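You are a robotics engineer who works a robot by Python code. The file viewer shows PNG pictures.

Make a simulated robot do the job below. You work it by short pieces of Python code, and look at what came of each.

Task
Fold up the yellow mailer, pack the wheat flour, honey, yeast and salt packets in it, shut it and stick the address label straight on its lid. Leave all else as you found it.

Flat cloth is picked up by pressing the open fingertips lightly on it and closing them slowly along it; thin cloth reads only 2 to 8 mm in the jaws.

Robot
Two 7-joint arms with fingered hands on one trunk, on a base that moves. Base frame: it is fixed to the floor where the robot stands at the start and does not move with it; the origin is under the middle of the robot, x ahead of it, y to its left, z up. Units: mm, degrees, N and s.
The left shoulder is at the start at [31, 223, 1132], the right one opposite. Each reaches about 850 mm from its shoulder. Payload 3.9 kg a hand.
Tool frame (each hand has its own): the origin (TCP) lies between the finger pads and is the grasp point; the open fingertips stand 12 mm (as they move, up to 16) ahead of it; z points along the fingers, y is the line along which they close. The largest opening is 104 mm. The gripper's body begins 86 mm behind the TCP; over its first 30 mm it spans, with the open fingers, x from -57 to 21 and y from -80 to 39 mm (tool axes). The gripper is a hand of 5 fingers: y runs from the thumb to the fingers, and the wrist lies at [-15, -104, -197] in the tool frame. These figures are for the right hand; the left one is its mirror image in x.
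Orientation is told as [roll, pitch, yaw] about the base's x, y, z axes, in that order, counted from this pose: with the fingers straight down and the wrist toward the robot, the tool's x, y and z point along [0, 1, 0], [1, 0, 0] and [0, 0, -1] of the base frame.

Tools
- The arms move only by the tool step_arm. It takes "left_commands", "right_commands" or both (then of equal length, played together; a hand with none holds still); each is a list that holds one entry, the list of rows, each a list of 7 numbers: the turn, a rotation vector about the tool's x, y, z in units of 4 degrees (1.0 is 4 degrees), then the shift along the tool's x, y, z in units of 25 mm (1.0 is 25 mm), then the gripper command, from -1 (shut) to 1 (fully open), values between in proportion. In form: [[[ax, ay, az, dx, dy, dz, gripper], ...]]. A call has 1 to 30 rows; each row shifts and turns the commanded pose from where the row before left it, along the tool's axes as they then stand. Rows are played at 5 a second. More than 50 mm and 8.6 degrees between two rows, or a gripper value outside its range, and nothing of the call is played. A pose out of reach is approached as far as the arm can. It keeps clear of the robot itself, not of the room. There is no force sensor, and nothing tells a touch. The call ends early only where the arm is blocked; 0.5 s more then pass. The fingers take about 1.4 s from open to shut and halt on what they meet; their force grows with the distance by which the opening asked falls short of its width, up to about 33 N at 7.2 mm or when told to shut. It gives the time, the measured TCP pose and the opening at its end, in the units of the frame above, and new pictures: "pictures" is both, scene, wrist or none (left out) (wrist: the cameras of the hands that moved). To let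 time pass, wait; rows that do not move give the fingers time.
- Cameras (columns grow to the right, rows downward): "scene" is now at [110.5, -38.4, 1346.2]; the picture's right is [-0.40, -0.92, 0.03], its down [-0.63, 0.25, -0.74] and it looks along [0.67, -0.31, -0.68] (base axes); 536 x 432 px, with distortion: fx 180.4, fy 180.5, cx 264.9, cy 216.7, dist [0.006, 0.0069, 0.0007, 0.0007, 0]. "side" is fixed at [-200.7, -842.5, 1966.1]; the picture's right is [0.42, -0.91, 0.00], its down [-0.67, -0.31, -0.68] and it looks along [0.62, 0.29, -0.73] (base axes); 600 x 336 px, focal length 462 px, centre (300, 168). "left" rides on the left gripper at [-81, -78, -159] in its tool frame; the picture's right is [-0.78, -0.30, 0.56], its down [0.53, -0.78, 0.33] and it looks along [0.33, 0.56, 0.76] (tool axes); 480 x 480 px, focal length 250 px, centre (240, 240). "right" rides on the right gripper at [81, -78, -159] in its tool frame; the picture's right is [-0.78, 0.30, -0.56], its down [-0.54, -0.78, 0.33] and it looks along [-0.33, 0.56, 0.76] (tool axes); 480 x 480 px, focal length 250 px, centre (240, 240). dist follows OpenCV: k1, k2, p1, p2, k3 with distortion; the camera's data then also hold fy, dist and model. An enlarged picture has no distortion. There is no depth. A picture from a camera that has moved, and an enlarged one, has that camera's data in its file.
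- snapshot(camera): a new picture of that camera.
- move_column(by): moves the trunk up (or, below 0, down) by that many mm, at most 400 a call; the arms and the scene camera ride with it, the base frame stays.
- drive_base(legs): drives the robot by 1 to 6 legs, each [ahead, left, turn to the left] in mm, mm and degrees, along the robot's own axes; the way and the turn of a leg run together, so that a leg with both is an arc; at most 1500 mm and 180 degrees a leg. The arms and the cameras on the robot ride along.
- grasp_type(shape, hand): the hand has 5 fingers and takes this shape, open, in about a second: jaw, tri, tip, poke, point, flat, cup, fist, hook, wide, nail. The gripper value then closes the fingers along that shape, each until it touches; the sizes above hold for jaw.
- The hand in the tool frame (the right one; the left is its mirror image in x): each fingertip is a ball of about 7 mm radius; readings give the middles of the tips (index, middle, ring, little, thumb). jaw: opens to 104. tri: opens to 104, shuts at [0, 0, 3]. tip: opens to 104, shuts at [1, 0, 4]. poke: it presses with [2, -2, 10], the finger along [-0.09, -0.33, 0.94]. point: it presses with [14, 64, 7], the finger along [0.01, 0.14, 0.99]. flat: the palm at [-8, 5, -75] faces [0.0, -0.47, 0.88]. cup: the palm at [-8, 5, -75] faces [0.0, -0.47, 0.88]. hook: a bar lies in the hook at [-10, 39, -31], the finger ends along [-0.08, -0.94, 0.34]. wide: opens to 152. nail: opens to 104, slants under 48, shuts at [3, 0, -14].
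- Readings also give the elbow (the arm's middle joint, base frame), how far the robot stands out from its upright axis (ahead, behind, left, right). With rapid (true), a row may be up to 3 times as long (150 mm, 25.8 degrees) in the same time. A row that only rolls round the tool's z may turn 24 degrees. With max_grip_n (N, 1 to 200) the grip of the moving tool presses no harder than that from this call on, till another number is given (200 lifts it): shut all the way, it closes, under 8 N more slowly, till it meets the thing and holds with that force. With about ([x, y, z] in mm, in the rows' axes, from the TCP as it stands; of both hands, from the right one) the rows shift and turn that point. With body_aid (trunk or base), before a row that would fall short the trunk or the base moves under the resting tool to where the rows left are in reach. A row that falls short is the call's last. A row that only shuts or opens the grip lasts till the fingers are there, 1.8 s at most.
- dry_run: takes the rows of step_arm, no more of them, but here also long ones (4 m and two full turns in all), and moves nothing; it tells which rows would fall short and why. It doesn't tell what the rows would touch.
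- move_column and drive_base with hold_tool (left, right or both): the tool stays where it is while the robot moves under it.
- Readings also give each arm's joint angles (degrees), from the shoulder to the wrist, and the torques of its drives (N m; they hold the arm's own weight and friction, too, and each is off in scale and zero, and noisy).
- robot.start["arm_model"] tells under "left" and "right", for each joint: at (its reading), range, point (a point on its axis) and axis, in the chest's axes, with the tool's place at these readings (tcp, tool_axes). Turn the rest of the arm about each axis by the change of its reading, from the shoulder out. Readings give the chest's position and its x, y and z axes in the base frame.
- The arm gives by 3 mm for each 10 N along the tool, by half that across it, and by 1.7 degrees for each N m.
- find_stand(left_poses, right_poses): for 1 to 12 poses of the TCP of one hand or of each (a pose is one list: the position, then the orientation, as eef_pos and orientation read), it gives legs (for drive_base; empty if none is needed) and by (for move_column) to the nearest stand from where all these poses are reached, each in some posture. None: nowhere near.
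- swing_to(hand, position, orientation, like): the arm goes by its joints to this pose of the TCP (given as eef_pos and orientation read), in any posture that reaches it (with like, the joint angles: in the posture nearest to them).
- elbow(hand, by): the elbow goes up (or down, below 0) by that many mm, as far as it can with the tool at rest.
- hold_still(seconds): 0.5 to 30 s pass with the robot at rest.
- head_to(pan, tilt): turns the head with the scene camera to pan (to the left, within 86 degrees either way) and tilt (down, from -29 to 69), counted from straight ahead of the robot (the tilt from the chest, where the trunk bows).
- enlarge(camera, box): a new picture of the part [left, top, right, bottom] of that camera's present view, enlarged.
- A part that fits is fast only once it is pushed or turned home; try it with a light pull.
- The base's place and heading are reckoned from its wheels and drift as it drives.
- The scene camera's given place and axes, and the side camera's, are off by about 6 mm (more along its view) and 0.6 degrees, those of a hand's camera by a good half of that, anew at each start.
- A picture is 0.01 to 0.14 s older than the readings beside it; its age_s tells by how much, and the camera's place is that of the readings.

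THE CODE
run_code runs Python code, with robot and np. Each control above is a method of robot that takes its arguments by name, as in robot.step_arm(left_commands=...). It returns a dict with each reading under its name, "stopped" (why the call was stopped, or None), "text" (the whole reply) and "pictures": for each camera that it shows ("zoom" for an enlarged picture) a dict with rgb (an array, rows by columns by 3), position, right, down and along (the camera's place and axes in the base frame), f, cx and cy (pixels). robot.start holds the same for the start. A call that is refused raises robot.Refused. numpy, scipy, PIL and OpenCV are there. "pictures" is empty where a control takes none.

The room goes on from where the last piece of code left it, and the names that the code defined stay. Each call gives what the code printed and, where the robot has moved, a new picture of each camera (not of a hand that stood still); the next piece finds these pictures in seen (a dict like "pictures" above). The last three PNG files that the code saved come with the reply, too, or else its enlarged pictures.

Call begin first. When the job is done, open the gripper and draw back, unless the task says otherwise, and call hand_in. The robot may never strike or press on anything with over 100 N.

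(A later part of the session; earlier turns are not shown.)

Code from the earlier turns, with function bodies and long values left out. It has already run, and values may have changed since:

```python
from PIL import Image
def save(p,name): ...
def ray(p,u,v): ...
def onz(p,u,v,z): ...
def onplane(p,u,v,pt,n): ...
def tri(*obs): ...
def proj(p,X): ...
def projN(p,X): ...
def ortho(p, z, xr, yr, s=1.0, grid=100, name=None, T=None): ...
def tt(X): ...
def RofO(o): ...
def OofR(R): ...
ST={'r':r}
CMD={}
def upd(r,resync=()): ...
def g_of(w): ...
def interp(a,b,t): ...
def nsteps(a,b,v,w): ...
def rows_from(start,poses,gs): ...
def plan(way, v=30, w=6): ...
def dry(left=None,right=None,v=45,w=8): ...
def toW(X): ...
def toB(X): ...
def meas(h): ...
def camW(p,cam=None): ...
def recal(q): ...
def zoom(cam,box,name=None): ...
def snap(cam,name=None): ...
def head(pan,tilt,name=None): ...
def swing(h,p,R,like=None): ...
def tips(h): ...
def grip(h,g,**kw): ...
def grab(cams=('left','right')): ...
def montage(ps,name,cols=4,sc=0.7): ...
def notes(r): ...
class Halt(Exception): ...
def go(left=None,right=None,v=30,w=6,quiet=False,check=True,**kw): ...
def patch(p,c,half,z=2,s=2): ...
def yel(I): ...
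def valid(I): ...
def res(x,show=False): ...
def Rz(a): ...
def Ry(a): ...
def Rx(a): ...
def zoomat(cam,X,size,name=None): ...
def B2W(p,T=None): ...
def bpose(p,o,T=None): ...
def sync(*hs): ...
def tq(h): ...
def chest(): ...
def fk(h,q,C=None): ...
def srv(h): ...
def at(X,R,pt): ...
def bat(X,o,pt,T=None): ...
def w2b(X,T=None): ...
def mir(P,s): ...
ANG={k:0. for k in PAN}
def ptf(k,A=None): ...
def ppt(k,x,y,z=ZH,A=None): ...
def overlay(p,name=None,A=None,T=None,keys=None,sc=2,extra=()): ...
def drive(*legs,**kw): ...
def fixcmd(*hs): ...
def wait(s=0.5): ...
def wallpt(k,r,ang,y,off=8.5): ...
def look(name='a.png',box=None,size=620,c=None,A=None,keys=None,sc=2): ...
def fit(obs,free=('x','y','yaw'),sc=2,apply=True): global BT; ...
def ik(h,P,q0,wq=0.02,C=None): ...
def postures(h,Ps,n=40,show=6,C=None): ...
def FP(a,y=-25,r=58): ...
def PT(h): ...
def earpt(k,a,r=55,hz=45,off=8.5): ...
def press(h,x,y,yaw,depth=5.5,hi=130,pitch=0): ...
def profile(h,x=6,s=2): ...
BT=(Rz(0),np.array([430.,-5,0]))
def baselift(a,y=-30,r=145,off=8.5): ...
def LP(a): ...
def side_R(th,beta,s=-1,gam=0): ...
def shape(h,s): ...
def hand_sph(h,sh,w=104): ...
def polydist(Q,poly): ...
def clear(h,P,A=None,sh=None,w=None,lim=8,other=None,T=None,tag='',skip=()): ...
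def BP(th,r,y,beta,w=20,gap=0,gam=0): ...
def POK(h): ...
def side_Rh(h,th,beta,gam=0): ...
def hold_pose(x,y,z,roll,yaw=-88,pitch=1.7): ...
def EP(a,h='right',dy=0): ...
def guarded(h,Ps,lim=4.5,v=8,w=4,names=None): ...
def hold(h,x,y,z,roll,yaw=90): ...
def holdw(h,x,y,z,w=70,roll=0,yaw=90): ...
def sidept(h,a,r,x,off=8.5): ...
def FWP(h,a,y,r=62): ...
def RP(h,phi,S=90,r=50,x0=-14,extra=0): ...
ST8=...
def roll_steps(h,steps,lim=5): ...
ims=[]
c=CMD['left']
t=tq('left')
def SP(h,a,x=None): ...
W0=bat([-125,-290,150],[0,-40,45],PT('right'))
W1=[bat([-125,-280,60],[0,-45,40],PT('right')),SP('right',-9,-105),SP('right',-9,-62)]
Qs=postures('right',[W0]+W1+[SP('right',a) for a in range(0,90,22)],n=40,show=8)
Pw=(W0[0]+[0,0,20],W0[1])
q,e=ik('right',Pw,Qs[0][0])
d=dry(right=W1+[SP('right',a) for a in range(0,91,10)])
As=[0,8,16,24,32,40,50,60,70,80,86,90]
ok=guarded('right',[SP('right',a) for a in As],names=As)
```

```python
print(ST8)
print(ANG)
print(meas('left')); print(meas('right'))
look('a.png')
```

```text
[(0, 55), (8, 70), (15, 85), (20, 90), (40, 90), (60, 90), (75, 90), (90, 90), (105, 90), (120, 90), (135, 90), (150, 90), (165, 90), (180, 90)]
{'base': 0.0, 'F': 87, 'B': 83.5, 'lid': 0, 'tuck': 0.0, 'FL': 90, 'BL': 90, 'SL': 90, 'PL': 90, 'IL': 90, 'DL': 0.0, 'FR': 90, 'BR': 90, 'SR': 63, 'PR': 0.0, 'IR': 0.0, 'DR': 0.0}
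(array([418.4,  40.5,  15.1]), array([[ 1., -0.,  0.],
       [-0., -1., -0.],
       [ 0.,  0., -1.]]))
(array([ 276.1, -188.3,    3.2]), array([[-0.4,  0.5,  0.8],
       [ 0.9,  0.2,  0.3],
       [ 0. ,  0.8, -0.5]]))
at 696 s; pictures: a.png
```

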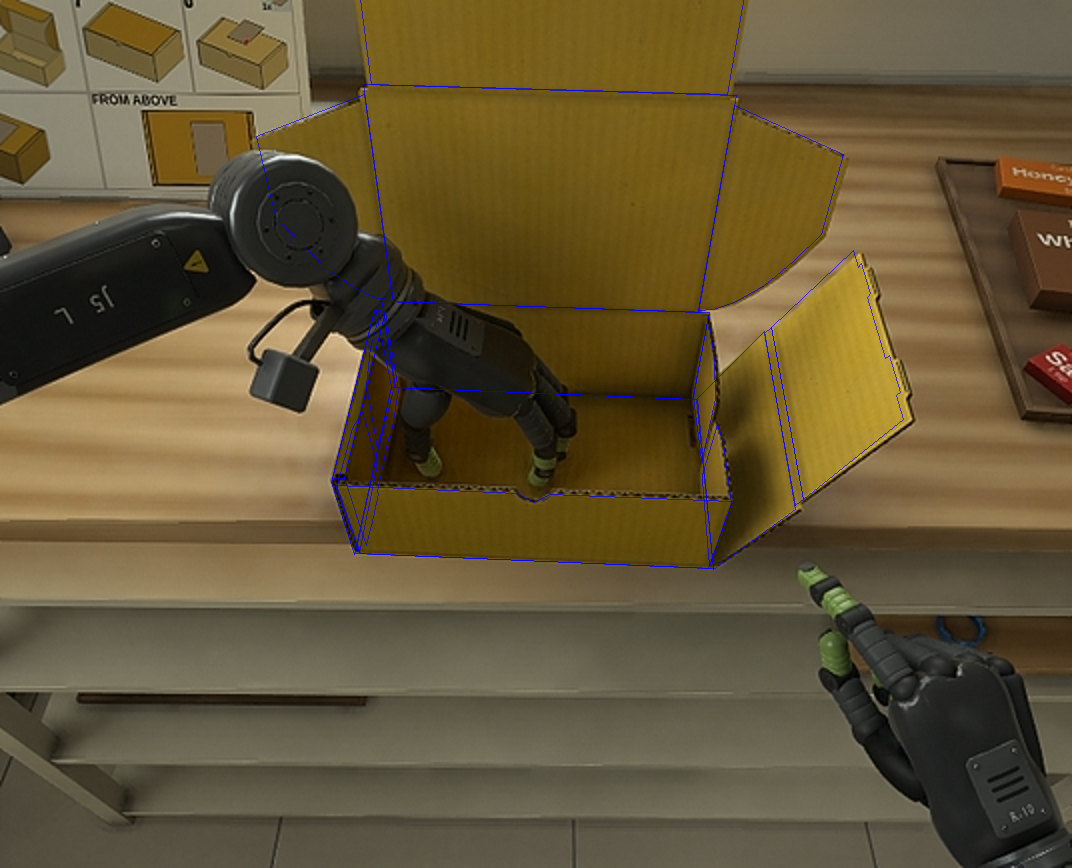

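```python
ANG['SR']=61
go(right=[bat([-125,-200,90],[0,-48,40],PT('right')),bat([-110,-290,140],[0,-45,60],PT('right'))]); shape('right','jaw')
P0=RP('right',0,55)[0]; Pa=(P0[0]+BT[0]@np.array([0,-45,0]),P0[1],P0[2])
print(P0[0],Pa[0],meas('right')[0],ST['r']['right_joint angles'])
Ps=[Pa]+[RP('right',*x)[0] for x in ST8]
Q=postures('right',Ps)
dry(right=Ps[:8])
for x in [(0,55),(20,90),(90,90),(165,90)]:
    P,A=RP('right',*x); clear('right',P,A,other=meas('left'),tag=str(x))
clear('right',Pa,tag='Pa')
n,X,r=hand_sph('right','jaw',80); X=X@Pa[1].T+Pa[0]; print((X[:,2]-r).min(), X[np.argmin(X[:,2]-r)])
```

```text
right at [ 292.9 -330.7   98. ] [  0.3 -44.9  57.3] err [ 1.5 -1.2  1.8] ang 0.2 w 0.3
right jaw [[6.0, 58.9, 3.2], [-11.8, 59.5, 3.7], [-26.7, 58.5, 0.0], [-43.2, 55.3, -17.5], [-1.0, -60.5, 1.6]]
[ 401.7 -240.7   76. ] [ 399.8 -285.6   76. ] [ 294.1 -330.5   96.2] [19.0, 106.8, -54.4, 111.6, 28.1, 53.3, 43.3]
mg 31 [ 66.  64. -79.  68.  -5.  84.  72.] [ 103.   45. -112.   97.  -56.   47.  128.] elbow [ 118. -506.  211.]
mg 31 [ 68.  64. -83.  68.  -3.  84.  71.] [ 106.   44. -116.   97.  -52.   45.  126.] elbow [ 120. -506.  216.]
mg 31 [ 60.  63. -70.  68.  -9.  84.  75.] [  96.   46. -102.   97.  -63.   52.  132.] elbow [ 114. -504.  198.]
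mg 31 [ 57.  63. -64.  68. -12.  84.  77.] [ 92.  47. -96.  97. -66.  54. 133.] elbow [ 112. -502.  190.]
mg 30 [ 50.  60. -52.  68. -18.  85.  81.] [ 84.  47. -84.  97. -73.  60. 136.] elbow [ 107. -497.  170.]
mg 28 [ 43.  57. -38.  68. -26.  87.  86.] [ 75.  45. -72.  97. -79.  67. 138.] elbow [ 104. -488.  147.]
every row is in reach
right fingertips at the last pose, as now bent (base frame): [[325.0, -611.0, 972.0], [341.0, -617.0, 971.0], [355.0, -625.0, 974.0], [365.0, -642.0, 988.0], [292.0, -710.0, 914.0]]
(0, 55) {'mid/IR': -4.4, 'midtip/IR': -0.3, 'idxtip/IR': 0.2, 'ringtip/IR': 0.5, 'idx/IR': 1.9, 'ring/IR': 2.1, 'littip/IR': 7.3}
(20, 90) {'midtip/IR': -0.1, 'idxtip/IR': 0.1, 'ringtip/IR': 3.0, 'mid/IR': 5.1}
(90, 90) {'idxtip/IR': 0.0, 'midtip/IR': 0.2, 'thtip/SR': 1.0, 'ringtip/IR': 3.4, 'thtip/FR': 4.5, 'th/SR': 6.4, 'th/PR': 7.6}
(165, 90) {'idxtip/IR': -0.1, 'midtip/IR': -0.1, 'thtip/SR': 0.1, 'ringtip/IR': 0.7, 'thtip/FR': 3.6, 'th/SR': 4.0, 'littip/IR': 5.5, 'th/FR': 7.5, 'mid/IR': 7.6}
Pa {}
29.45453175096541 [ 398.7 -312.6   37.5]
at 700 s; pictures: scene, right, side
```

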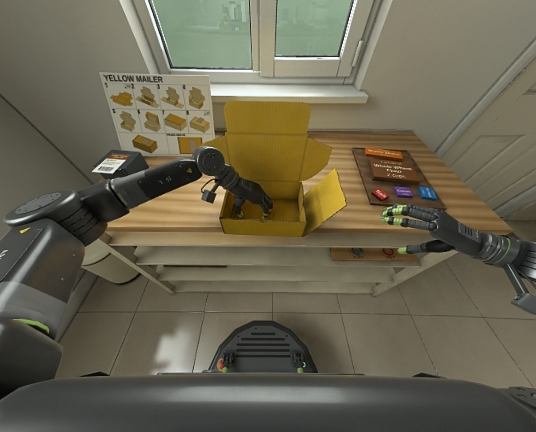

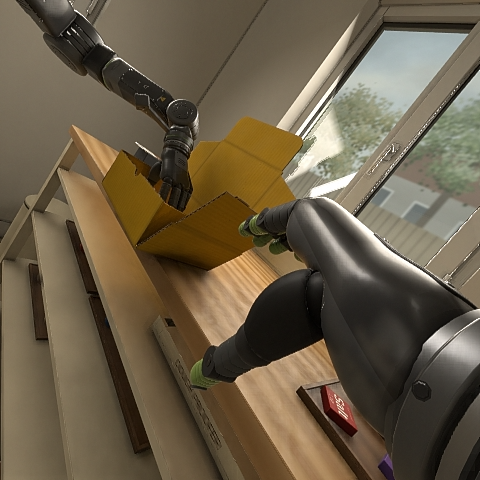

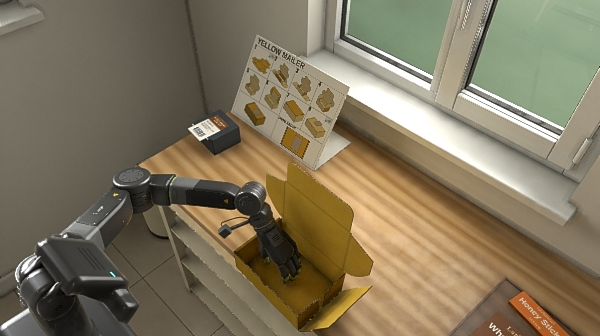

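```python
go(right=Pa); print(ST['r']['right_joint angles'])
P0=RP('right',0,58)[0]
go(right=P0,v=15); fixcmd('right')
dry(right=[RP('right',*x)[0] for x in ST8[1:]])
look('a.png')
```

```text
right at [ 398.7 -286.1   77.3] [ -0.1 -52.2  87.7] err [-1.1 -0.5  1.3] ang 0.2 w 82.5
[43.9, 57.7, -40.1, 68.3, -24.8, 87.1, 85.0]
right at [ 403.9 -232.5   80.8] [ -0.2 -52.1  87.8] err [2.  2.3 0.4] ang 0.2 w 82.5
every row is in reach
right fingertips at the last pose, as now bent (base frame): [[318.0, -627.0, 884.0], [333.0, -634.0, 884.0], [349.0, -639.0, 888.0], [364.0, -644.0, 903.0], [288.0, -718.0, 885.0]]
at 703 s; pictures: scene, right, side, a.png
```

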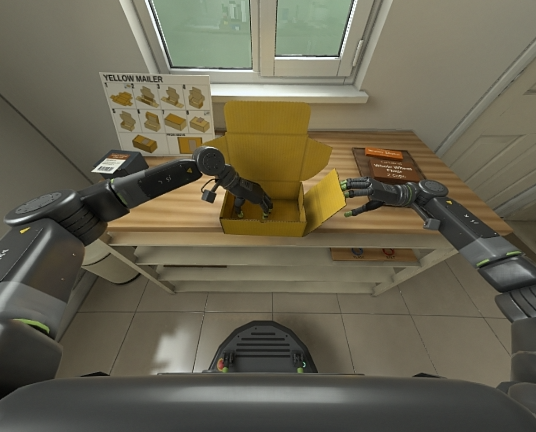

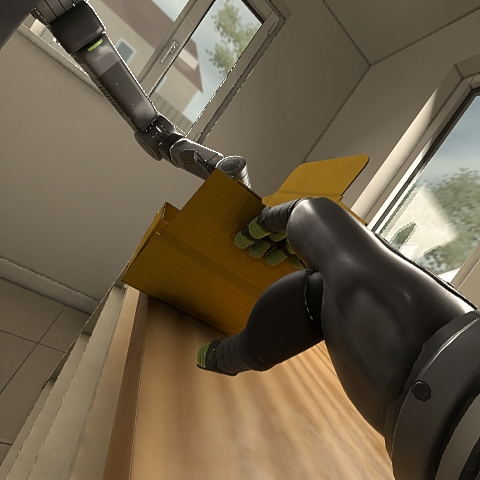

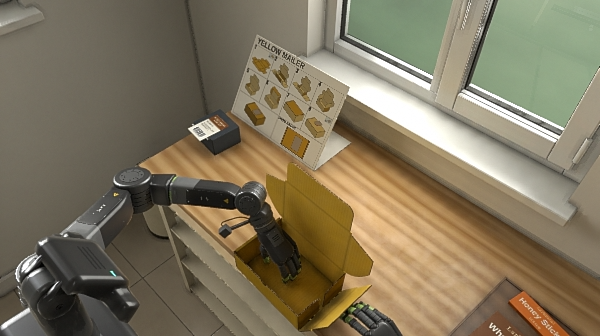

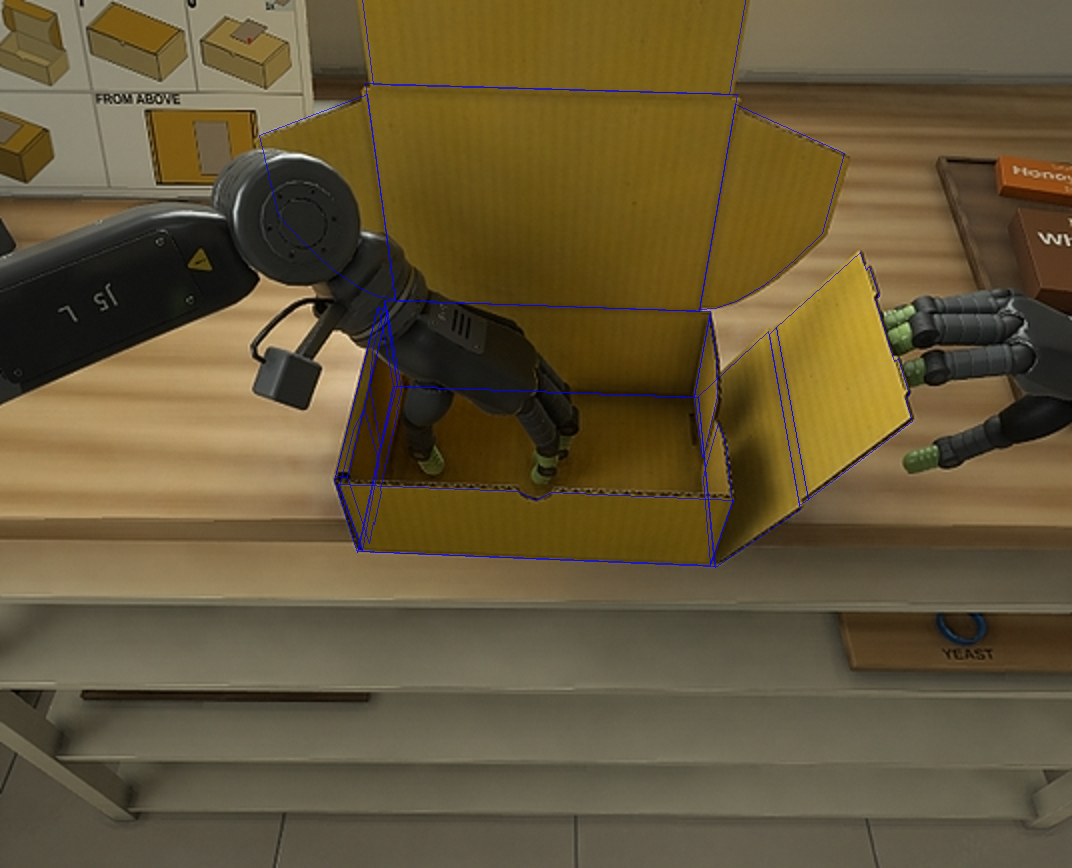

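```python
roll_steps('right',ST8[1:8]); look('a.png')
```

```text
(8, 70) [ 1.8 -1.2 -0.1] [11.4  7.2  6.8  2.6  1.3 -0.1 -0. ] w 80.8 79 hold [ 0.9 -1.9  7.2]
(15, 85) [ 0.  -1.5 -2.3] [12.3  5.8  6.5  3.   1.1 -0.3  0.1] w 75.8 78 hold [ 0.9 -1.9  7.2]
(20, 90) [ 1.3 -0.4  1. ] [12.7  5.5  6.   3.2  1.  -0.4  0.1] w 76.5 78 hold [ 1.  -2.   7.2]
(40, 90) [-1.8 -0.8  0.6] [11.6  5.1  6.1  3.   0.9 -0.1  0. ] w 73.9 76 hold [ 1.  -2.   7.2]
(60, 90) [-0.5 -2.1  1.1] [11.9  4.3  6.4  2.3  0.6 -0.6 -0. ] w 67.4 69 hold [ 1.  -2.   7.2]
(75, 90) [ 1.1 -0.4  1.5] [12.3  3.9  6.3  2.5  0.7 -0.6 -0. ] w 60.7 63 hold [ 1.1 -2.   7.2]
(90, 90) [-0.1 -1.6  1.1] [13.2  2.7  6.3  1.6  0.6 -0.4  0.1] w 54.7 57 hold [ 1.1 -2.   7.2]
at 712 s; pictures: scene, right, side, a.png
```

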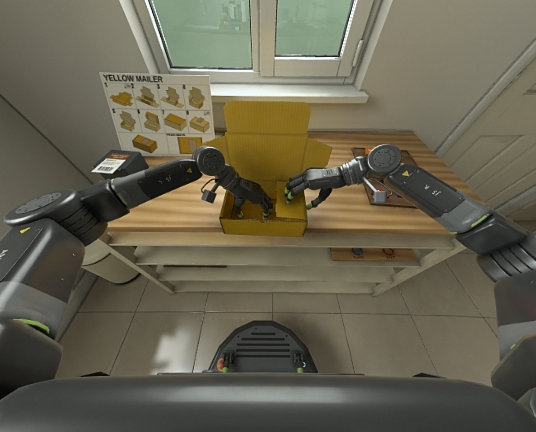

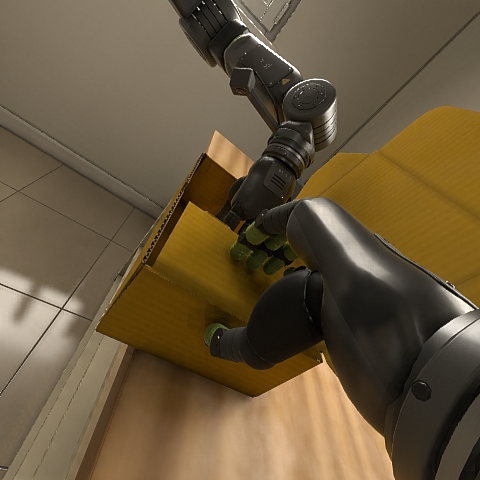

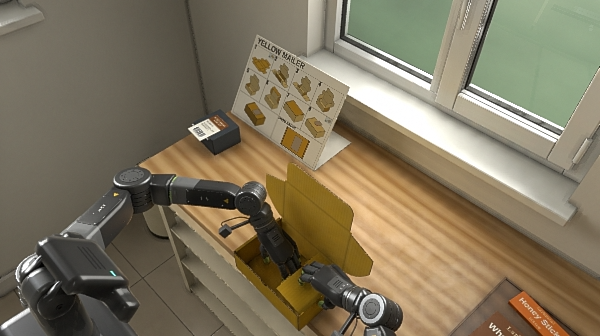

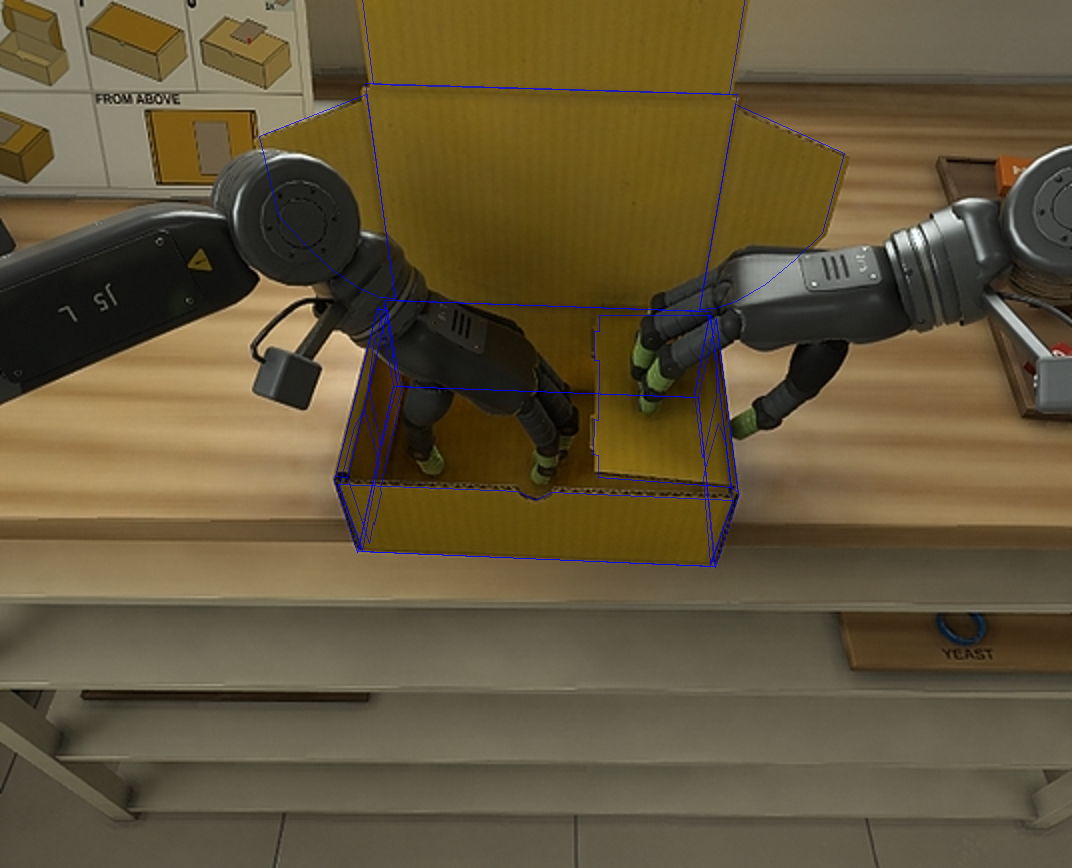

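```python
ok=roll_steps('right',[(105,90),(120,90),(135,90),(150,90),(158,90)]); print(w2b(meas('right')[0]),OofR(BT[0].T@meas('right')[1])); look('a.png',size=420,c=B2W([0,-40,40]))
for ph in (165,172,180):
    P,A=RP('right',ph,90); print(ph,w2b(P[0]),OofR(BT[0].T@P[1]),(P[2]+1)*52)
```

```text
(105, 90) [-0.  -0.4  0.6] [13.1  3.5  6.2  2.   0.5 -0.5  0.1] w 56.8 56 hold [ 1.1 -1.8  7.2]
(120, 90) [ 0.9 -0.7  1.7] [13.5  3.1  6.7  1.   0.3 -0.6  0. ] w 51.9 51 hold [ 1.1 -1.8  7.2]
(135, 90) [ 0.6 -0.5  1.4] [13.7  1.9  6.1  1.6  0.4 -0.4  0.1] w 42.4 44 hold [ 1.1 -1.7  7.2]
(150, 90) [1.3 0.6 2.5] [12.6  2.2  5.8  1.8  0.4 -0.3  0. ] w 34.8 35 hold [ 1.1 -1.8  7.2]
(158, 90) [ 0.9 -2.1  3.5] [12.5  0.3  6.1  2.4  0.9 -0.9  0.1] w 28.0 30 hold [ 1.1 -2.   7.2]
[ -13.  -114.    48.1] [-0.1 -3.1 89.9]
165 [ -14.  -114.5   41.9] [ 0.  -1.3 90. ] 24.09712204215437
172 [ -14.  -117.3   39.7] [ 0.  -0.1 90. ] 18.357716910507584
180 [ -14.  -120.7   37.5] [ 0.  0. 90.] 11.500000000000028
at 717 s; pictures: scene, right, side, a.png
```

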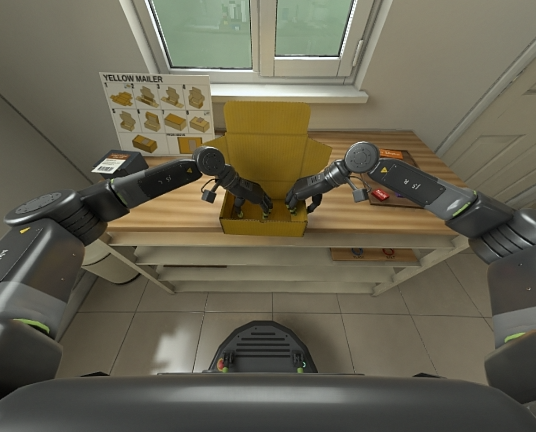

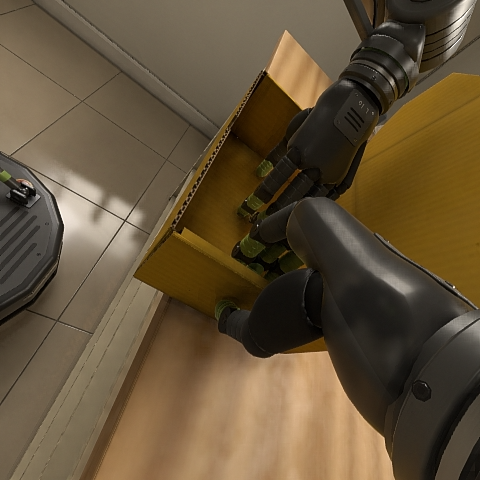

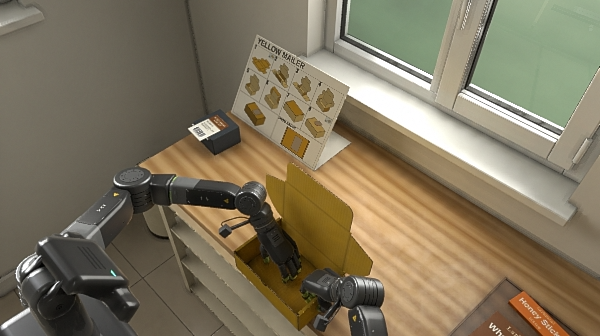

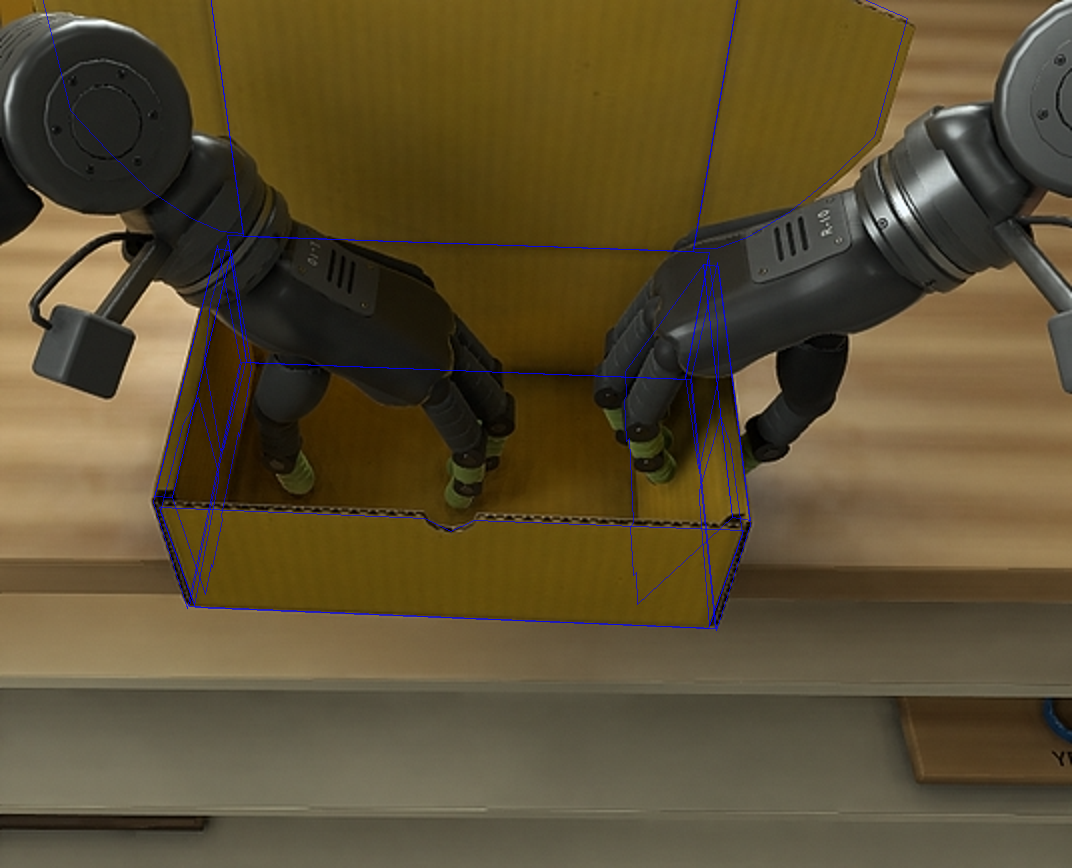

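```python
def TP(h,x,y,z,w):
    s=1 if h=='left' else -1
    return bat([x,s*y,z],[0,0,-90*s],[0,0,0])+(g_of(w),)
for y,z,w in [(115,46,24),(117,47,18),(119,48,13)]:
    go(right=TP('right',-14,y,z,w),v=4,w=3,quiet=True); print(w2b(meas('right')[0]),ST['r']['right_width'],tq('right'),meas('left')[0]-CMD['left'][0])
grip('right',-1,max_grip_n=200); wait(0.6); print(w2b(meas('right')[0]),ST['r']['right_width'],tq('right'))
ANG.update(SR=90,PR=90,IR=90)
look('a.png',size=420,c=B2W([0,-40,40]))
```

```text
[ -14.4 -114.1   45.4] 24.1 [14.4  1.1  7.6  1.   0.5 -0.9  0. ] [ 1.2 -1.6  7.2]
[ -14.  -116.7   46. ] 19.9 [15.3  1.7  8.   1.4  0.7 -0.6  0.1] [ 1.2 -1.7  7.2]
[ -13.  -118.6   47.5] 15.5 [15.5  3.6  8.2  1.2  0.5 -0.3  0.1] [ 1.  -1.7  7.3]
right w 12.6 [[6.8, 10.9, 2.4], [-10.6, 11.5, 2.3], [-26.8, 12.6, -1.1], [-43.0, 13.3, -12.4], [0.5, -7.1, 0.8]] 
[ -14.9 -120.    48.5] 10.5 [16.9  0.7  8.7  1.2  1.  -1.3  0.1]
at 721 s; pictures: scene, right, side, a.png
```

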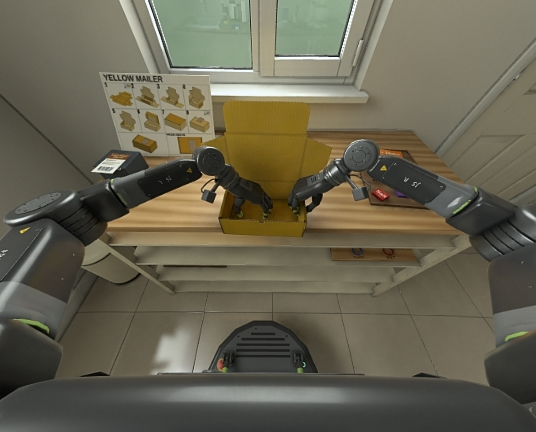

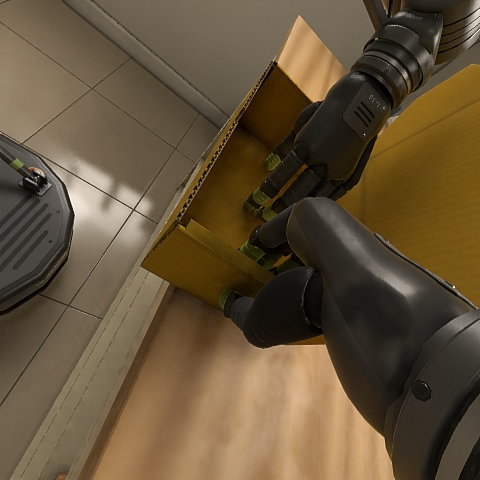

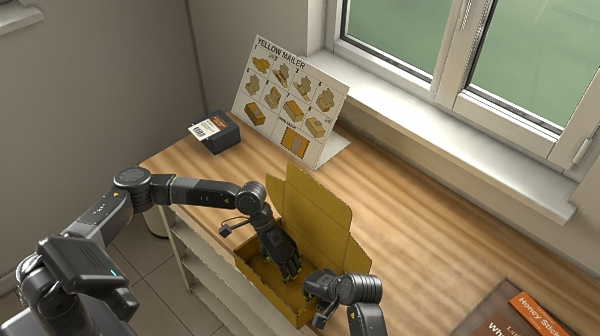

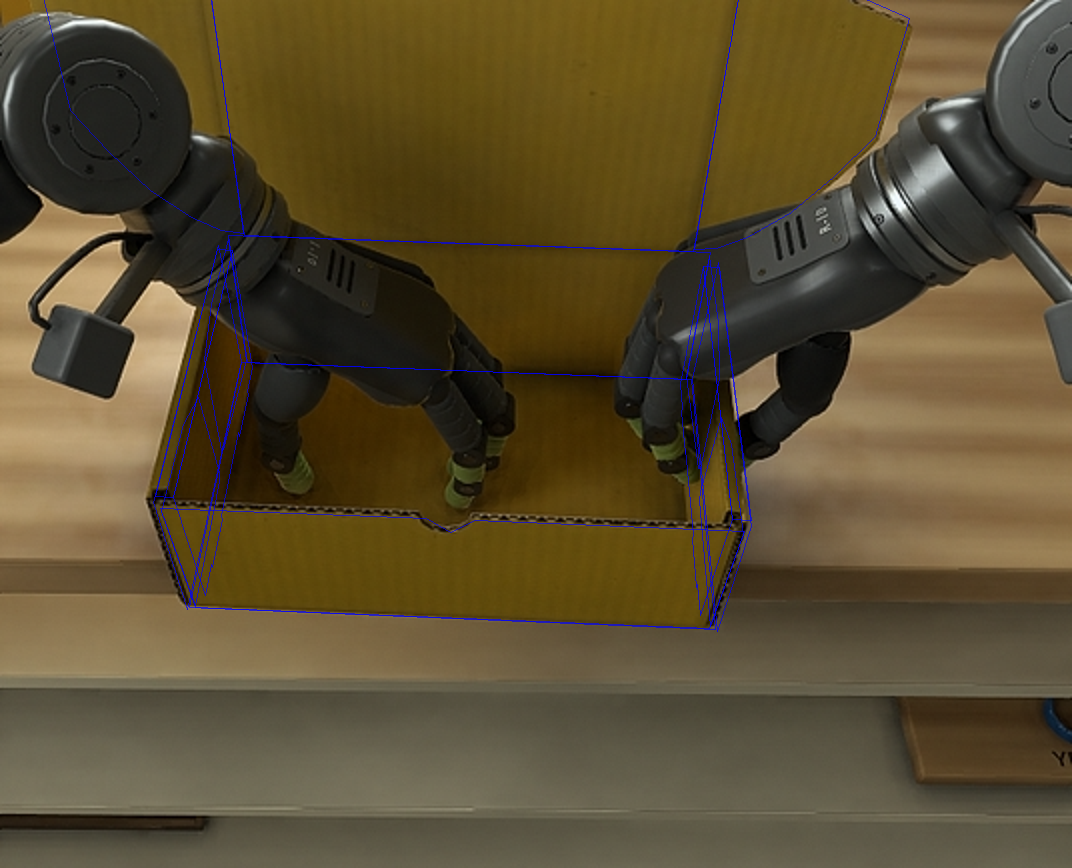

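```python
grip('right',-1,max_grip_n=12)
for z in (45,42,39):
    go(right=TP('right',-14,119.5,z,0),v=3,w=3,quiet=True); print(w2b(meas('right')[0]),ST['r']['right_width'],tq('right'),meas('left')[0]-CMD['left'][0])
look('a.png',size=420,c=B2W([0,-40,40]))
```

```text
right w 8.6 [[5.0, 9.7, 3.8], [-10.1, 11.4, 2.8], [-28.0, 11.4, -0.6], [-42.9, 11.6, -12.1], [0.2, -9.1, 2.1]] 
[ -14.5 -119.7   48.2] 10.6 [13.1  1.9  6.4  1.3  0.3 -0.7  0. ] [ 1.2 -1.6  7.1]
[ -14.  -118.9   45.5] 11.1 [11.6  0.7  5.1  0.4 -0.2 -0.9 -0.1] [ 1.2 -1.6  7.2]
[ -13.1 -118.7   45.1] 11.5 [10.6  1.8  4.1  0.1 -0.4 -0.7 -0.1] [ 1.  -1.6  7.2]
at 724 s; pictures: scene, side, a.png
```

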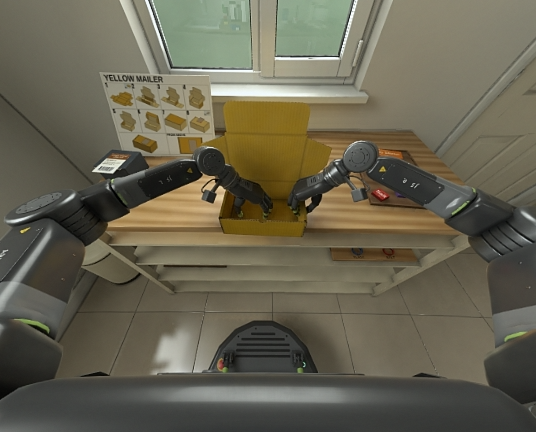

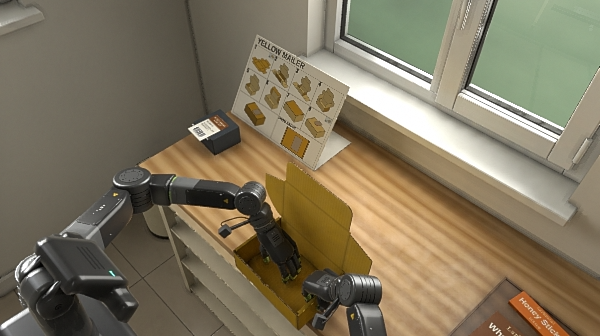

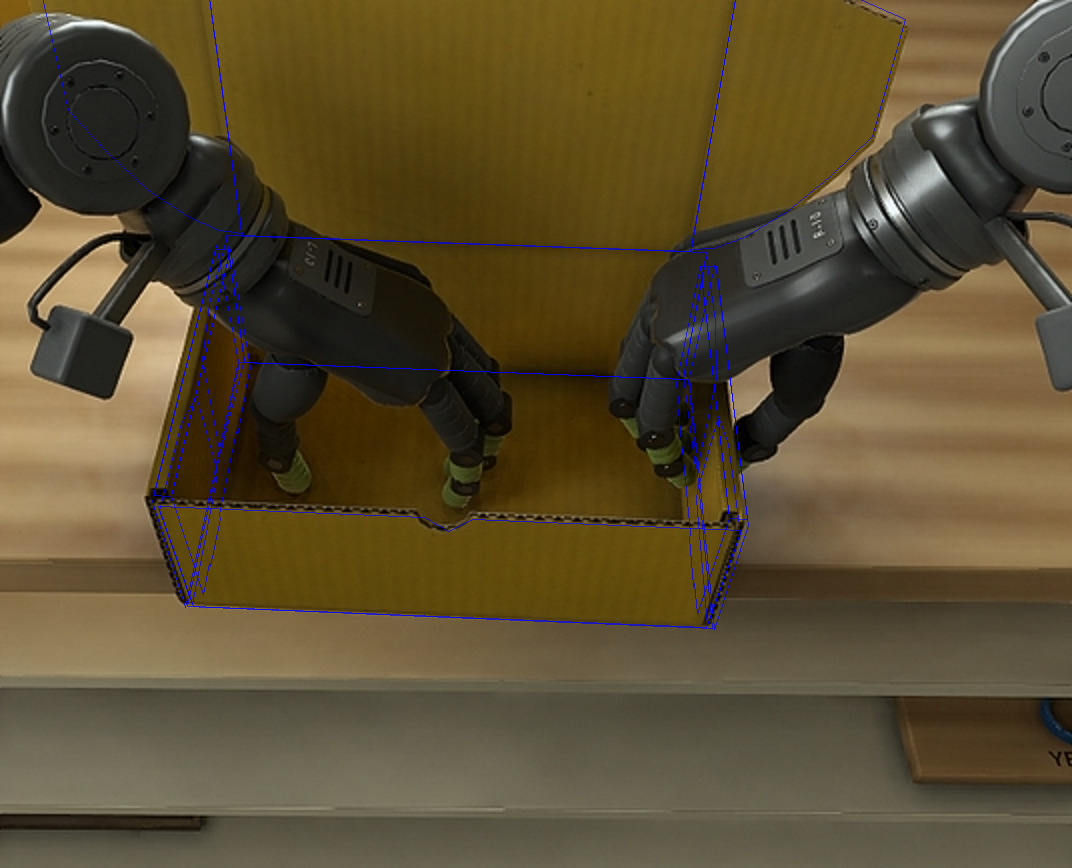

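```python
for i in range(3): wait(0.5); print(ST['r']['right_width'],ST['r']['right_fingertips'])
p=zoomat('scene',B2W([0,-105,20]),150); overlay(p,'a.png',keys=['base','IR'],sc=2)
p=zoomat('side',B2W([0,-105,20]),220); Image.fromarray(p['rgb']).save('b.png')
p=snap('left'); overlay(p,'c.png',keys=['base','IR'],sc=2)
```

```text
11.5 [[6.2, 11.2, 3.0], [-11.0, 10.9, 1.5], [-27.3, 11.7, -1.0], [-42.4, 11.3, -11.9], [0.2, -9.1, 2.1]]
11.6 [[6.2, 11.2, 3.0], [-11.0, 10.9, 1.5], [-27.3, 11.7, -1.0], [-42.4, 11.3, -11.9], [0.2, -9.1, 2.1]]
11.6 [[6.2, 11.2, 3.0], [-11.0, 10.9, 1.5], [-27.3, 11.7, -1.0], [-42.4, 11.3, -11.9], [0.2, -9.1, 2.1]]
at 725 s; pictures: scene, side, a.png, b.png, c.png
```

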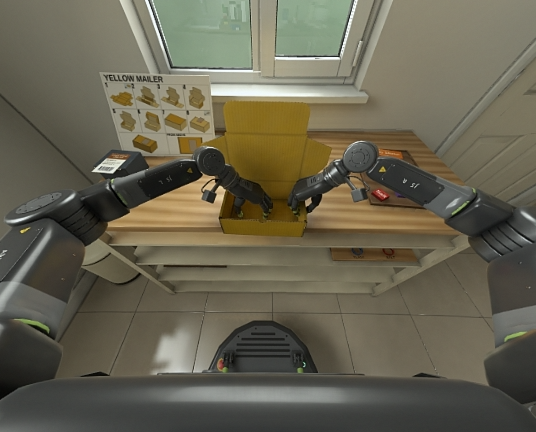

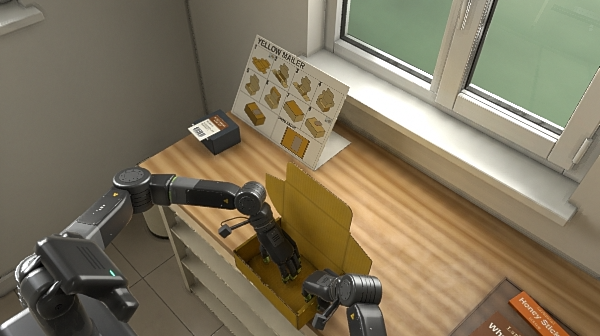

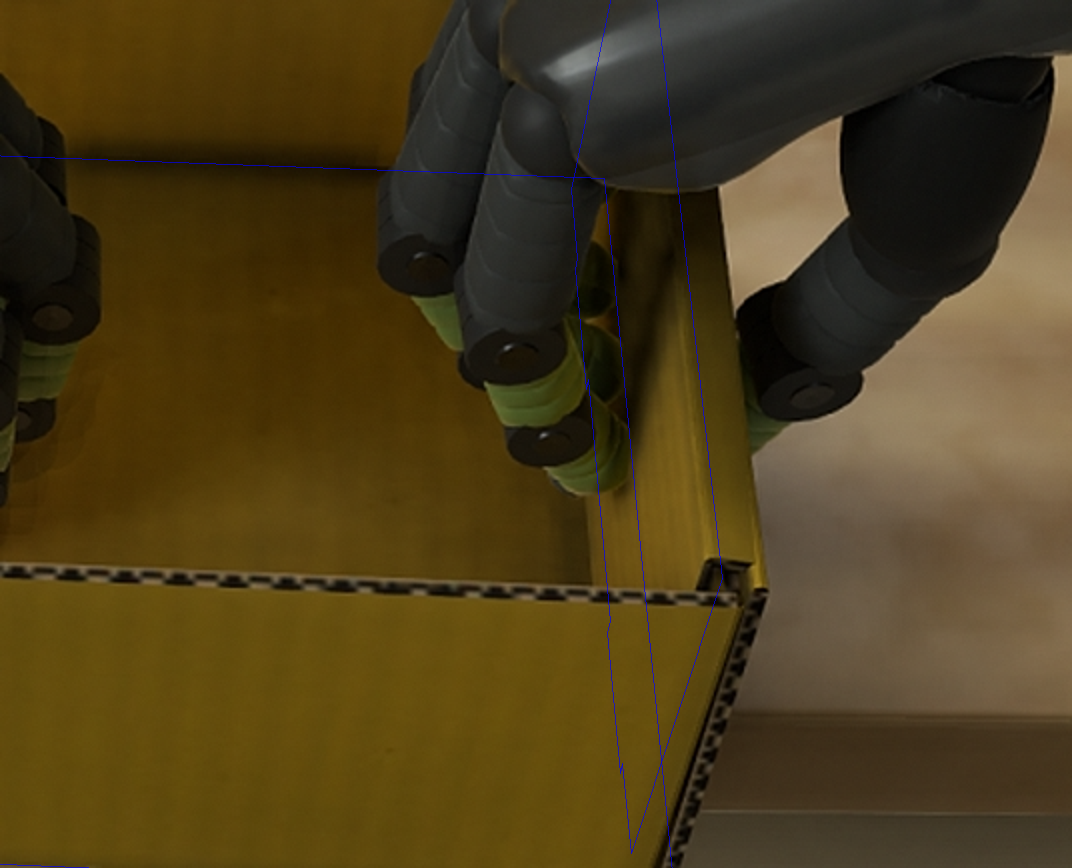

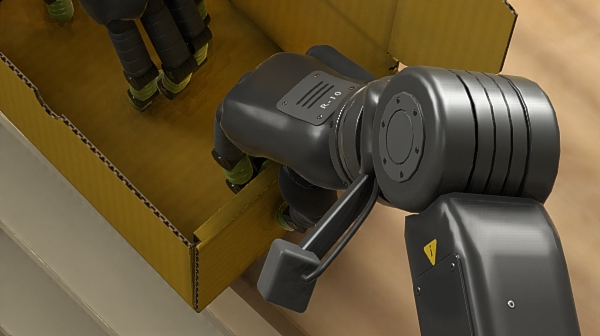

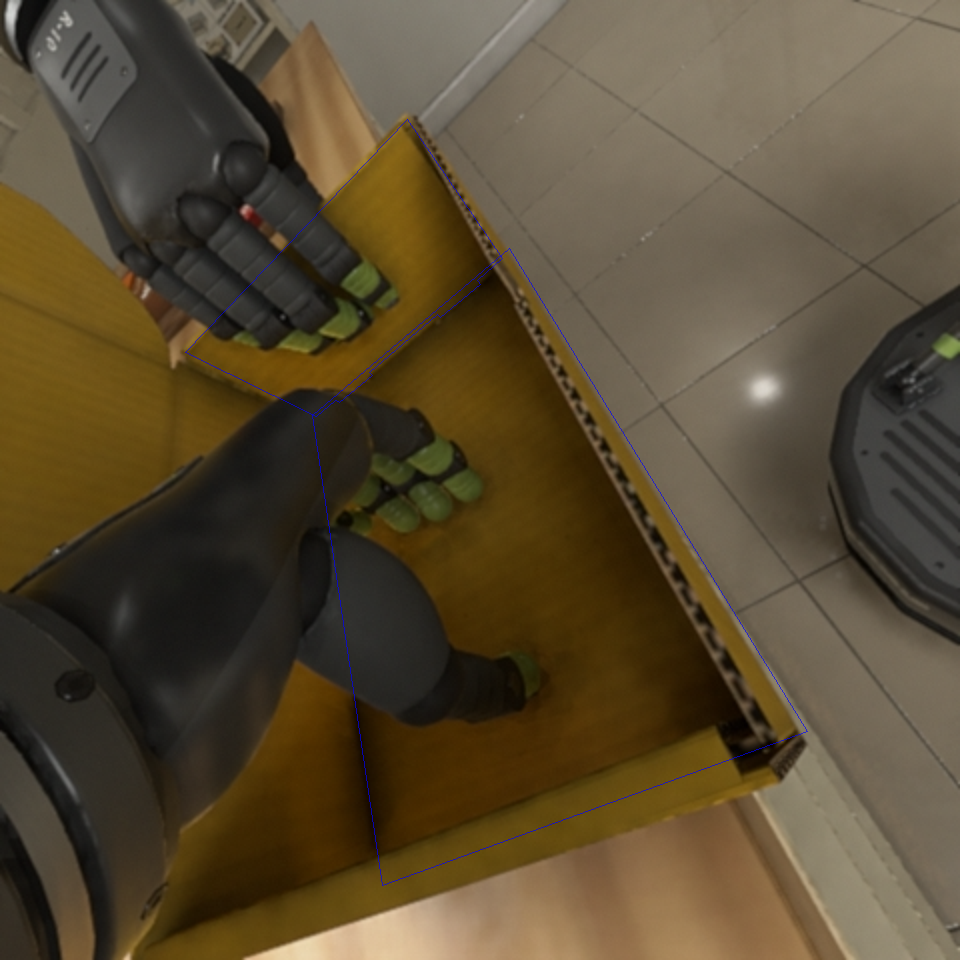

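```python
def st(h='right'):
    f=np.array(ST['r'][h+'_fingertips']); oh='left' if h=='right' else 'right'
    print(w2b(meas(h)[0]),'w',ST['r'][h+'_width'],'gap',(f[:3,1]-f[4,1]-14).round(1),tq(h),meas(oh)[0]-CMD[oh][0])
go(right=TP('right',-14,119.5,46,0),v=3,w=3,quiet=True); st()
grip('right',-1,max_grip_n=200); wait(0.5); st()
for z in (48,50,52):
    go(right=TP('right',-14,120.5,z,0),v=3,w=3,quiet=True); st()
p=zoomat('scene',B2W([0,-105,20]),150); overlay(p,'a.png',keys=['base','IR'],sc=2)
p=zoomat('left',B2W([0,-112,10]),160); overlay(p,'c.png',keys=['base'],sc=2)
```

```text
[ -14.  -120.2   45.3] w 11.5 gap [6.3 6.  6.8] [16.2  2.4  8.2  0.8  0.3 -0.9  0. ] [ 1.3 -1.5  7.2]
right w 7.2 [[9.6, 9.7, 2.7], [-10.0, 10.0, 1.8], [-27.3, 11.7, -1.0], [-42.8, 10.0, -11.3], [0.7, -7.7, 2.2]] 
[ -14.9 -118.8   44.5] w 6.6 gap [3.6 3.8 5.4] [16.   2.3  8.4  1.   0.7 -0.7  0.1] [ 1.  -1.6  7.2]
[ -14.4 -119.8   46.4] w 6.5 gap [3.6 3.8 5.4] [17.6  2.4  9.2  0.8  0.6 -0.7  0.1] [ 1.1 -1.7  7.7]
[ -14.  -119.4   48.8] w 6.2 gap [4.2 4.4 4.5] [17.3  3.6  9.2  0.8  0.3 -0.9  0.1] [ 2.1 -0.6  7.9]
[ -15.4 -120.5   49.9] w 6.1 gap [4.3 4.5 4.6] [18.1  3.9  9.5  1.2  0.6 -0.6  0.2] [ 0.3 -0.9  8.2]
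at 730 s; pictures: scene, right, side, a.png, c.png
```

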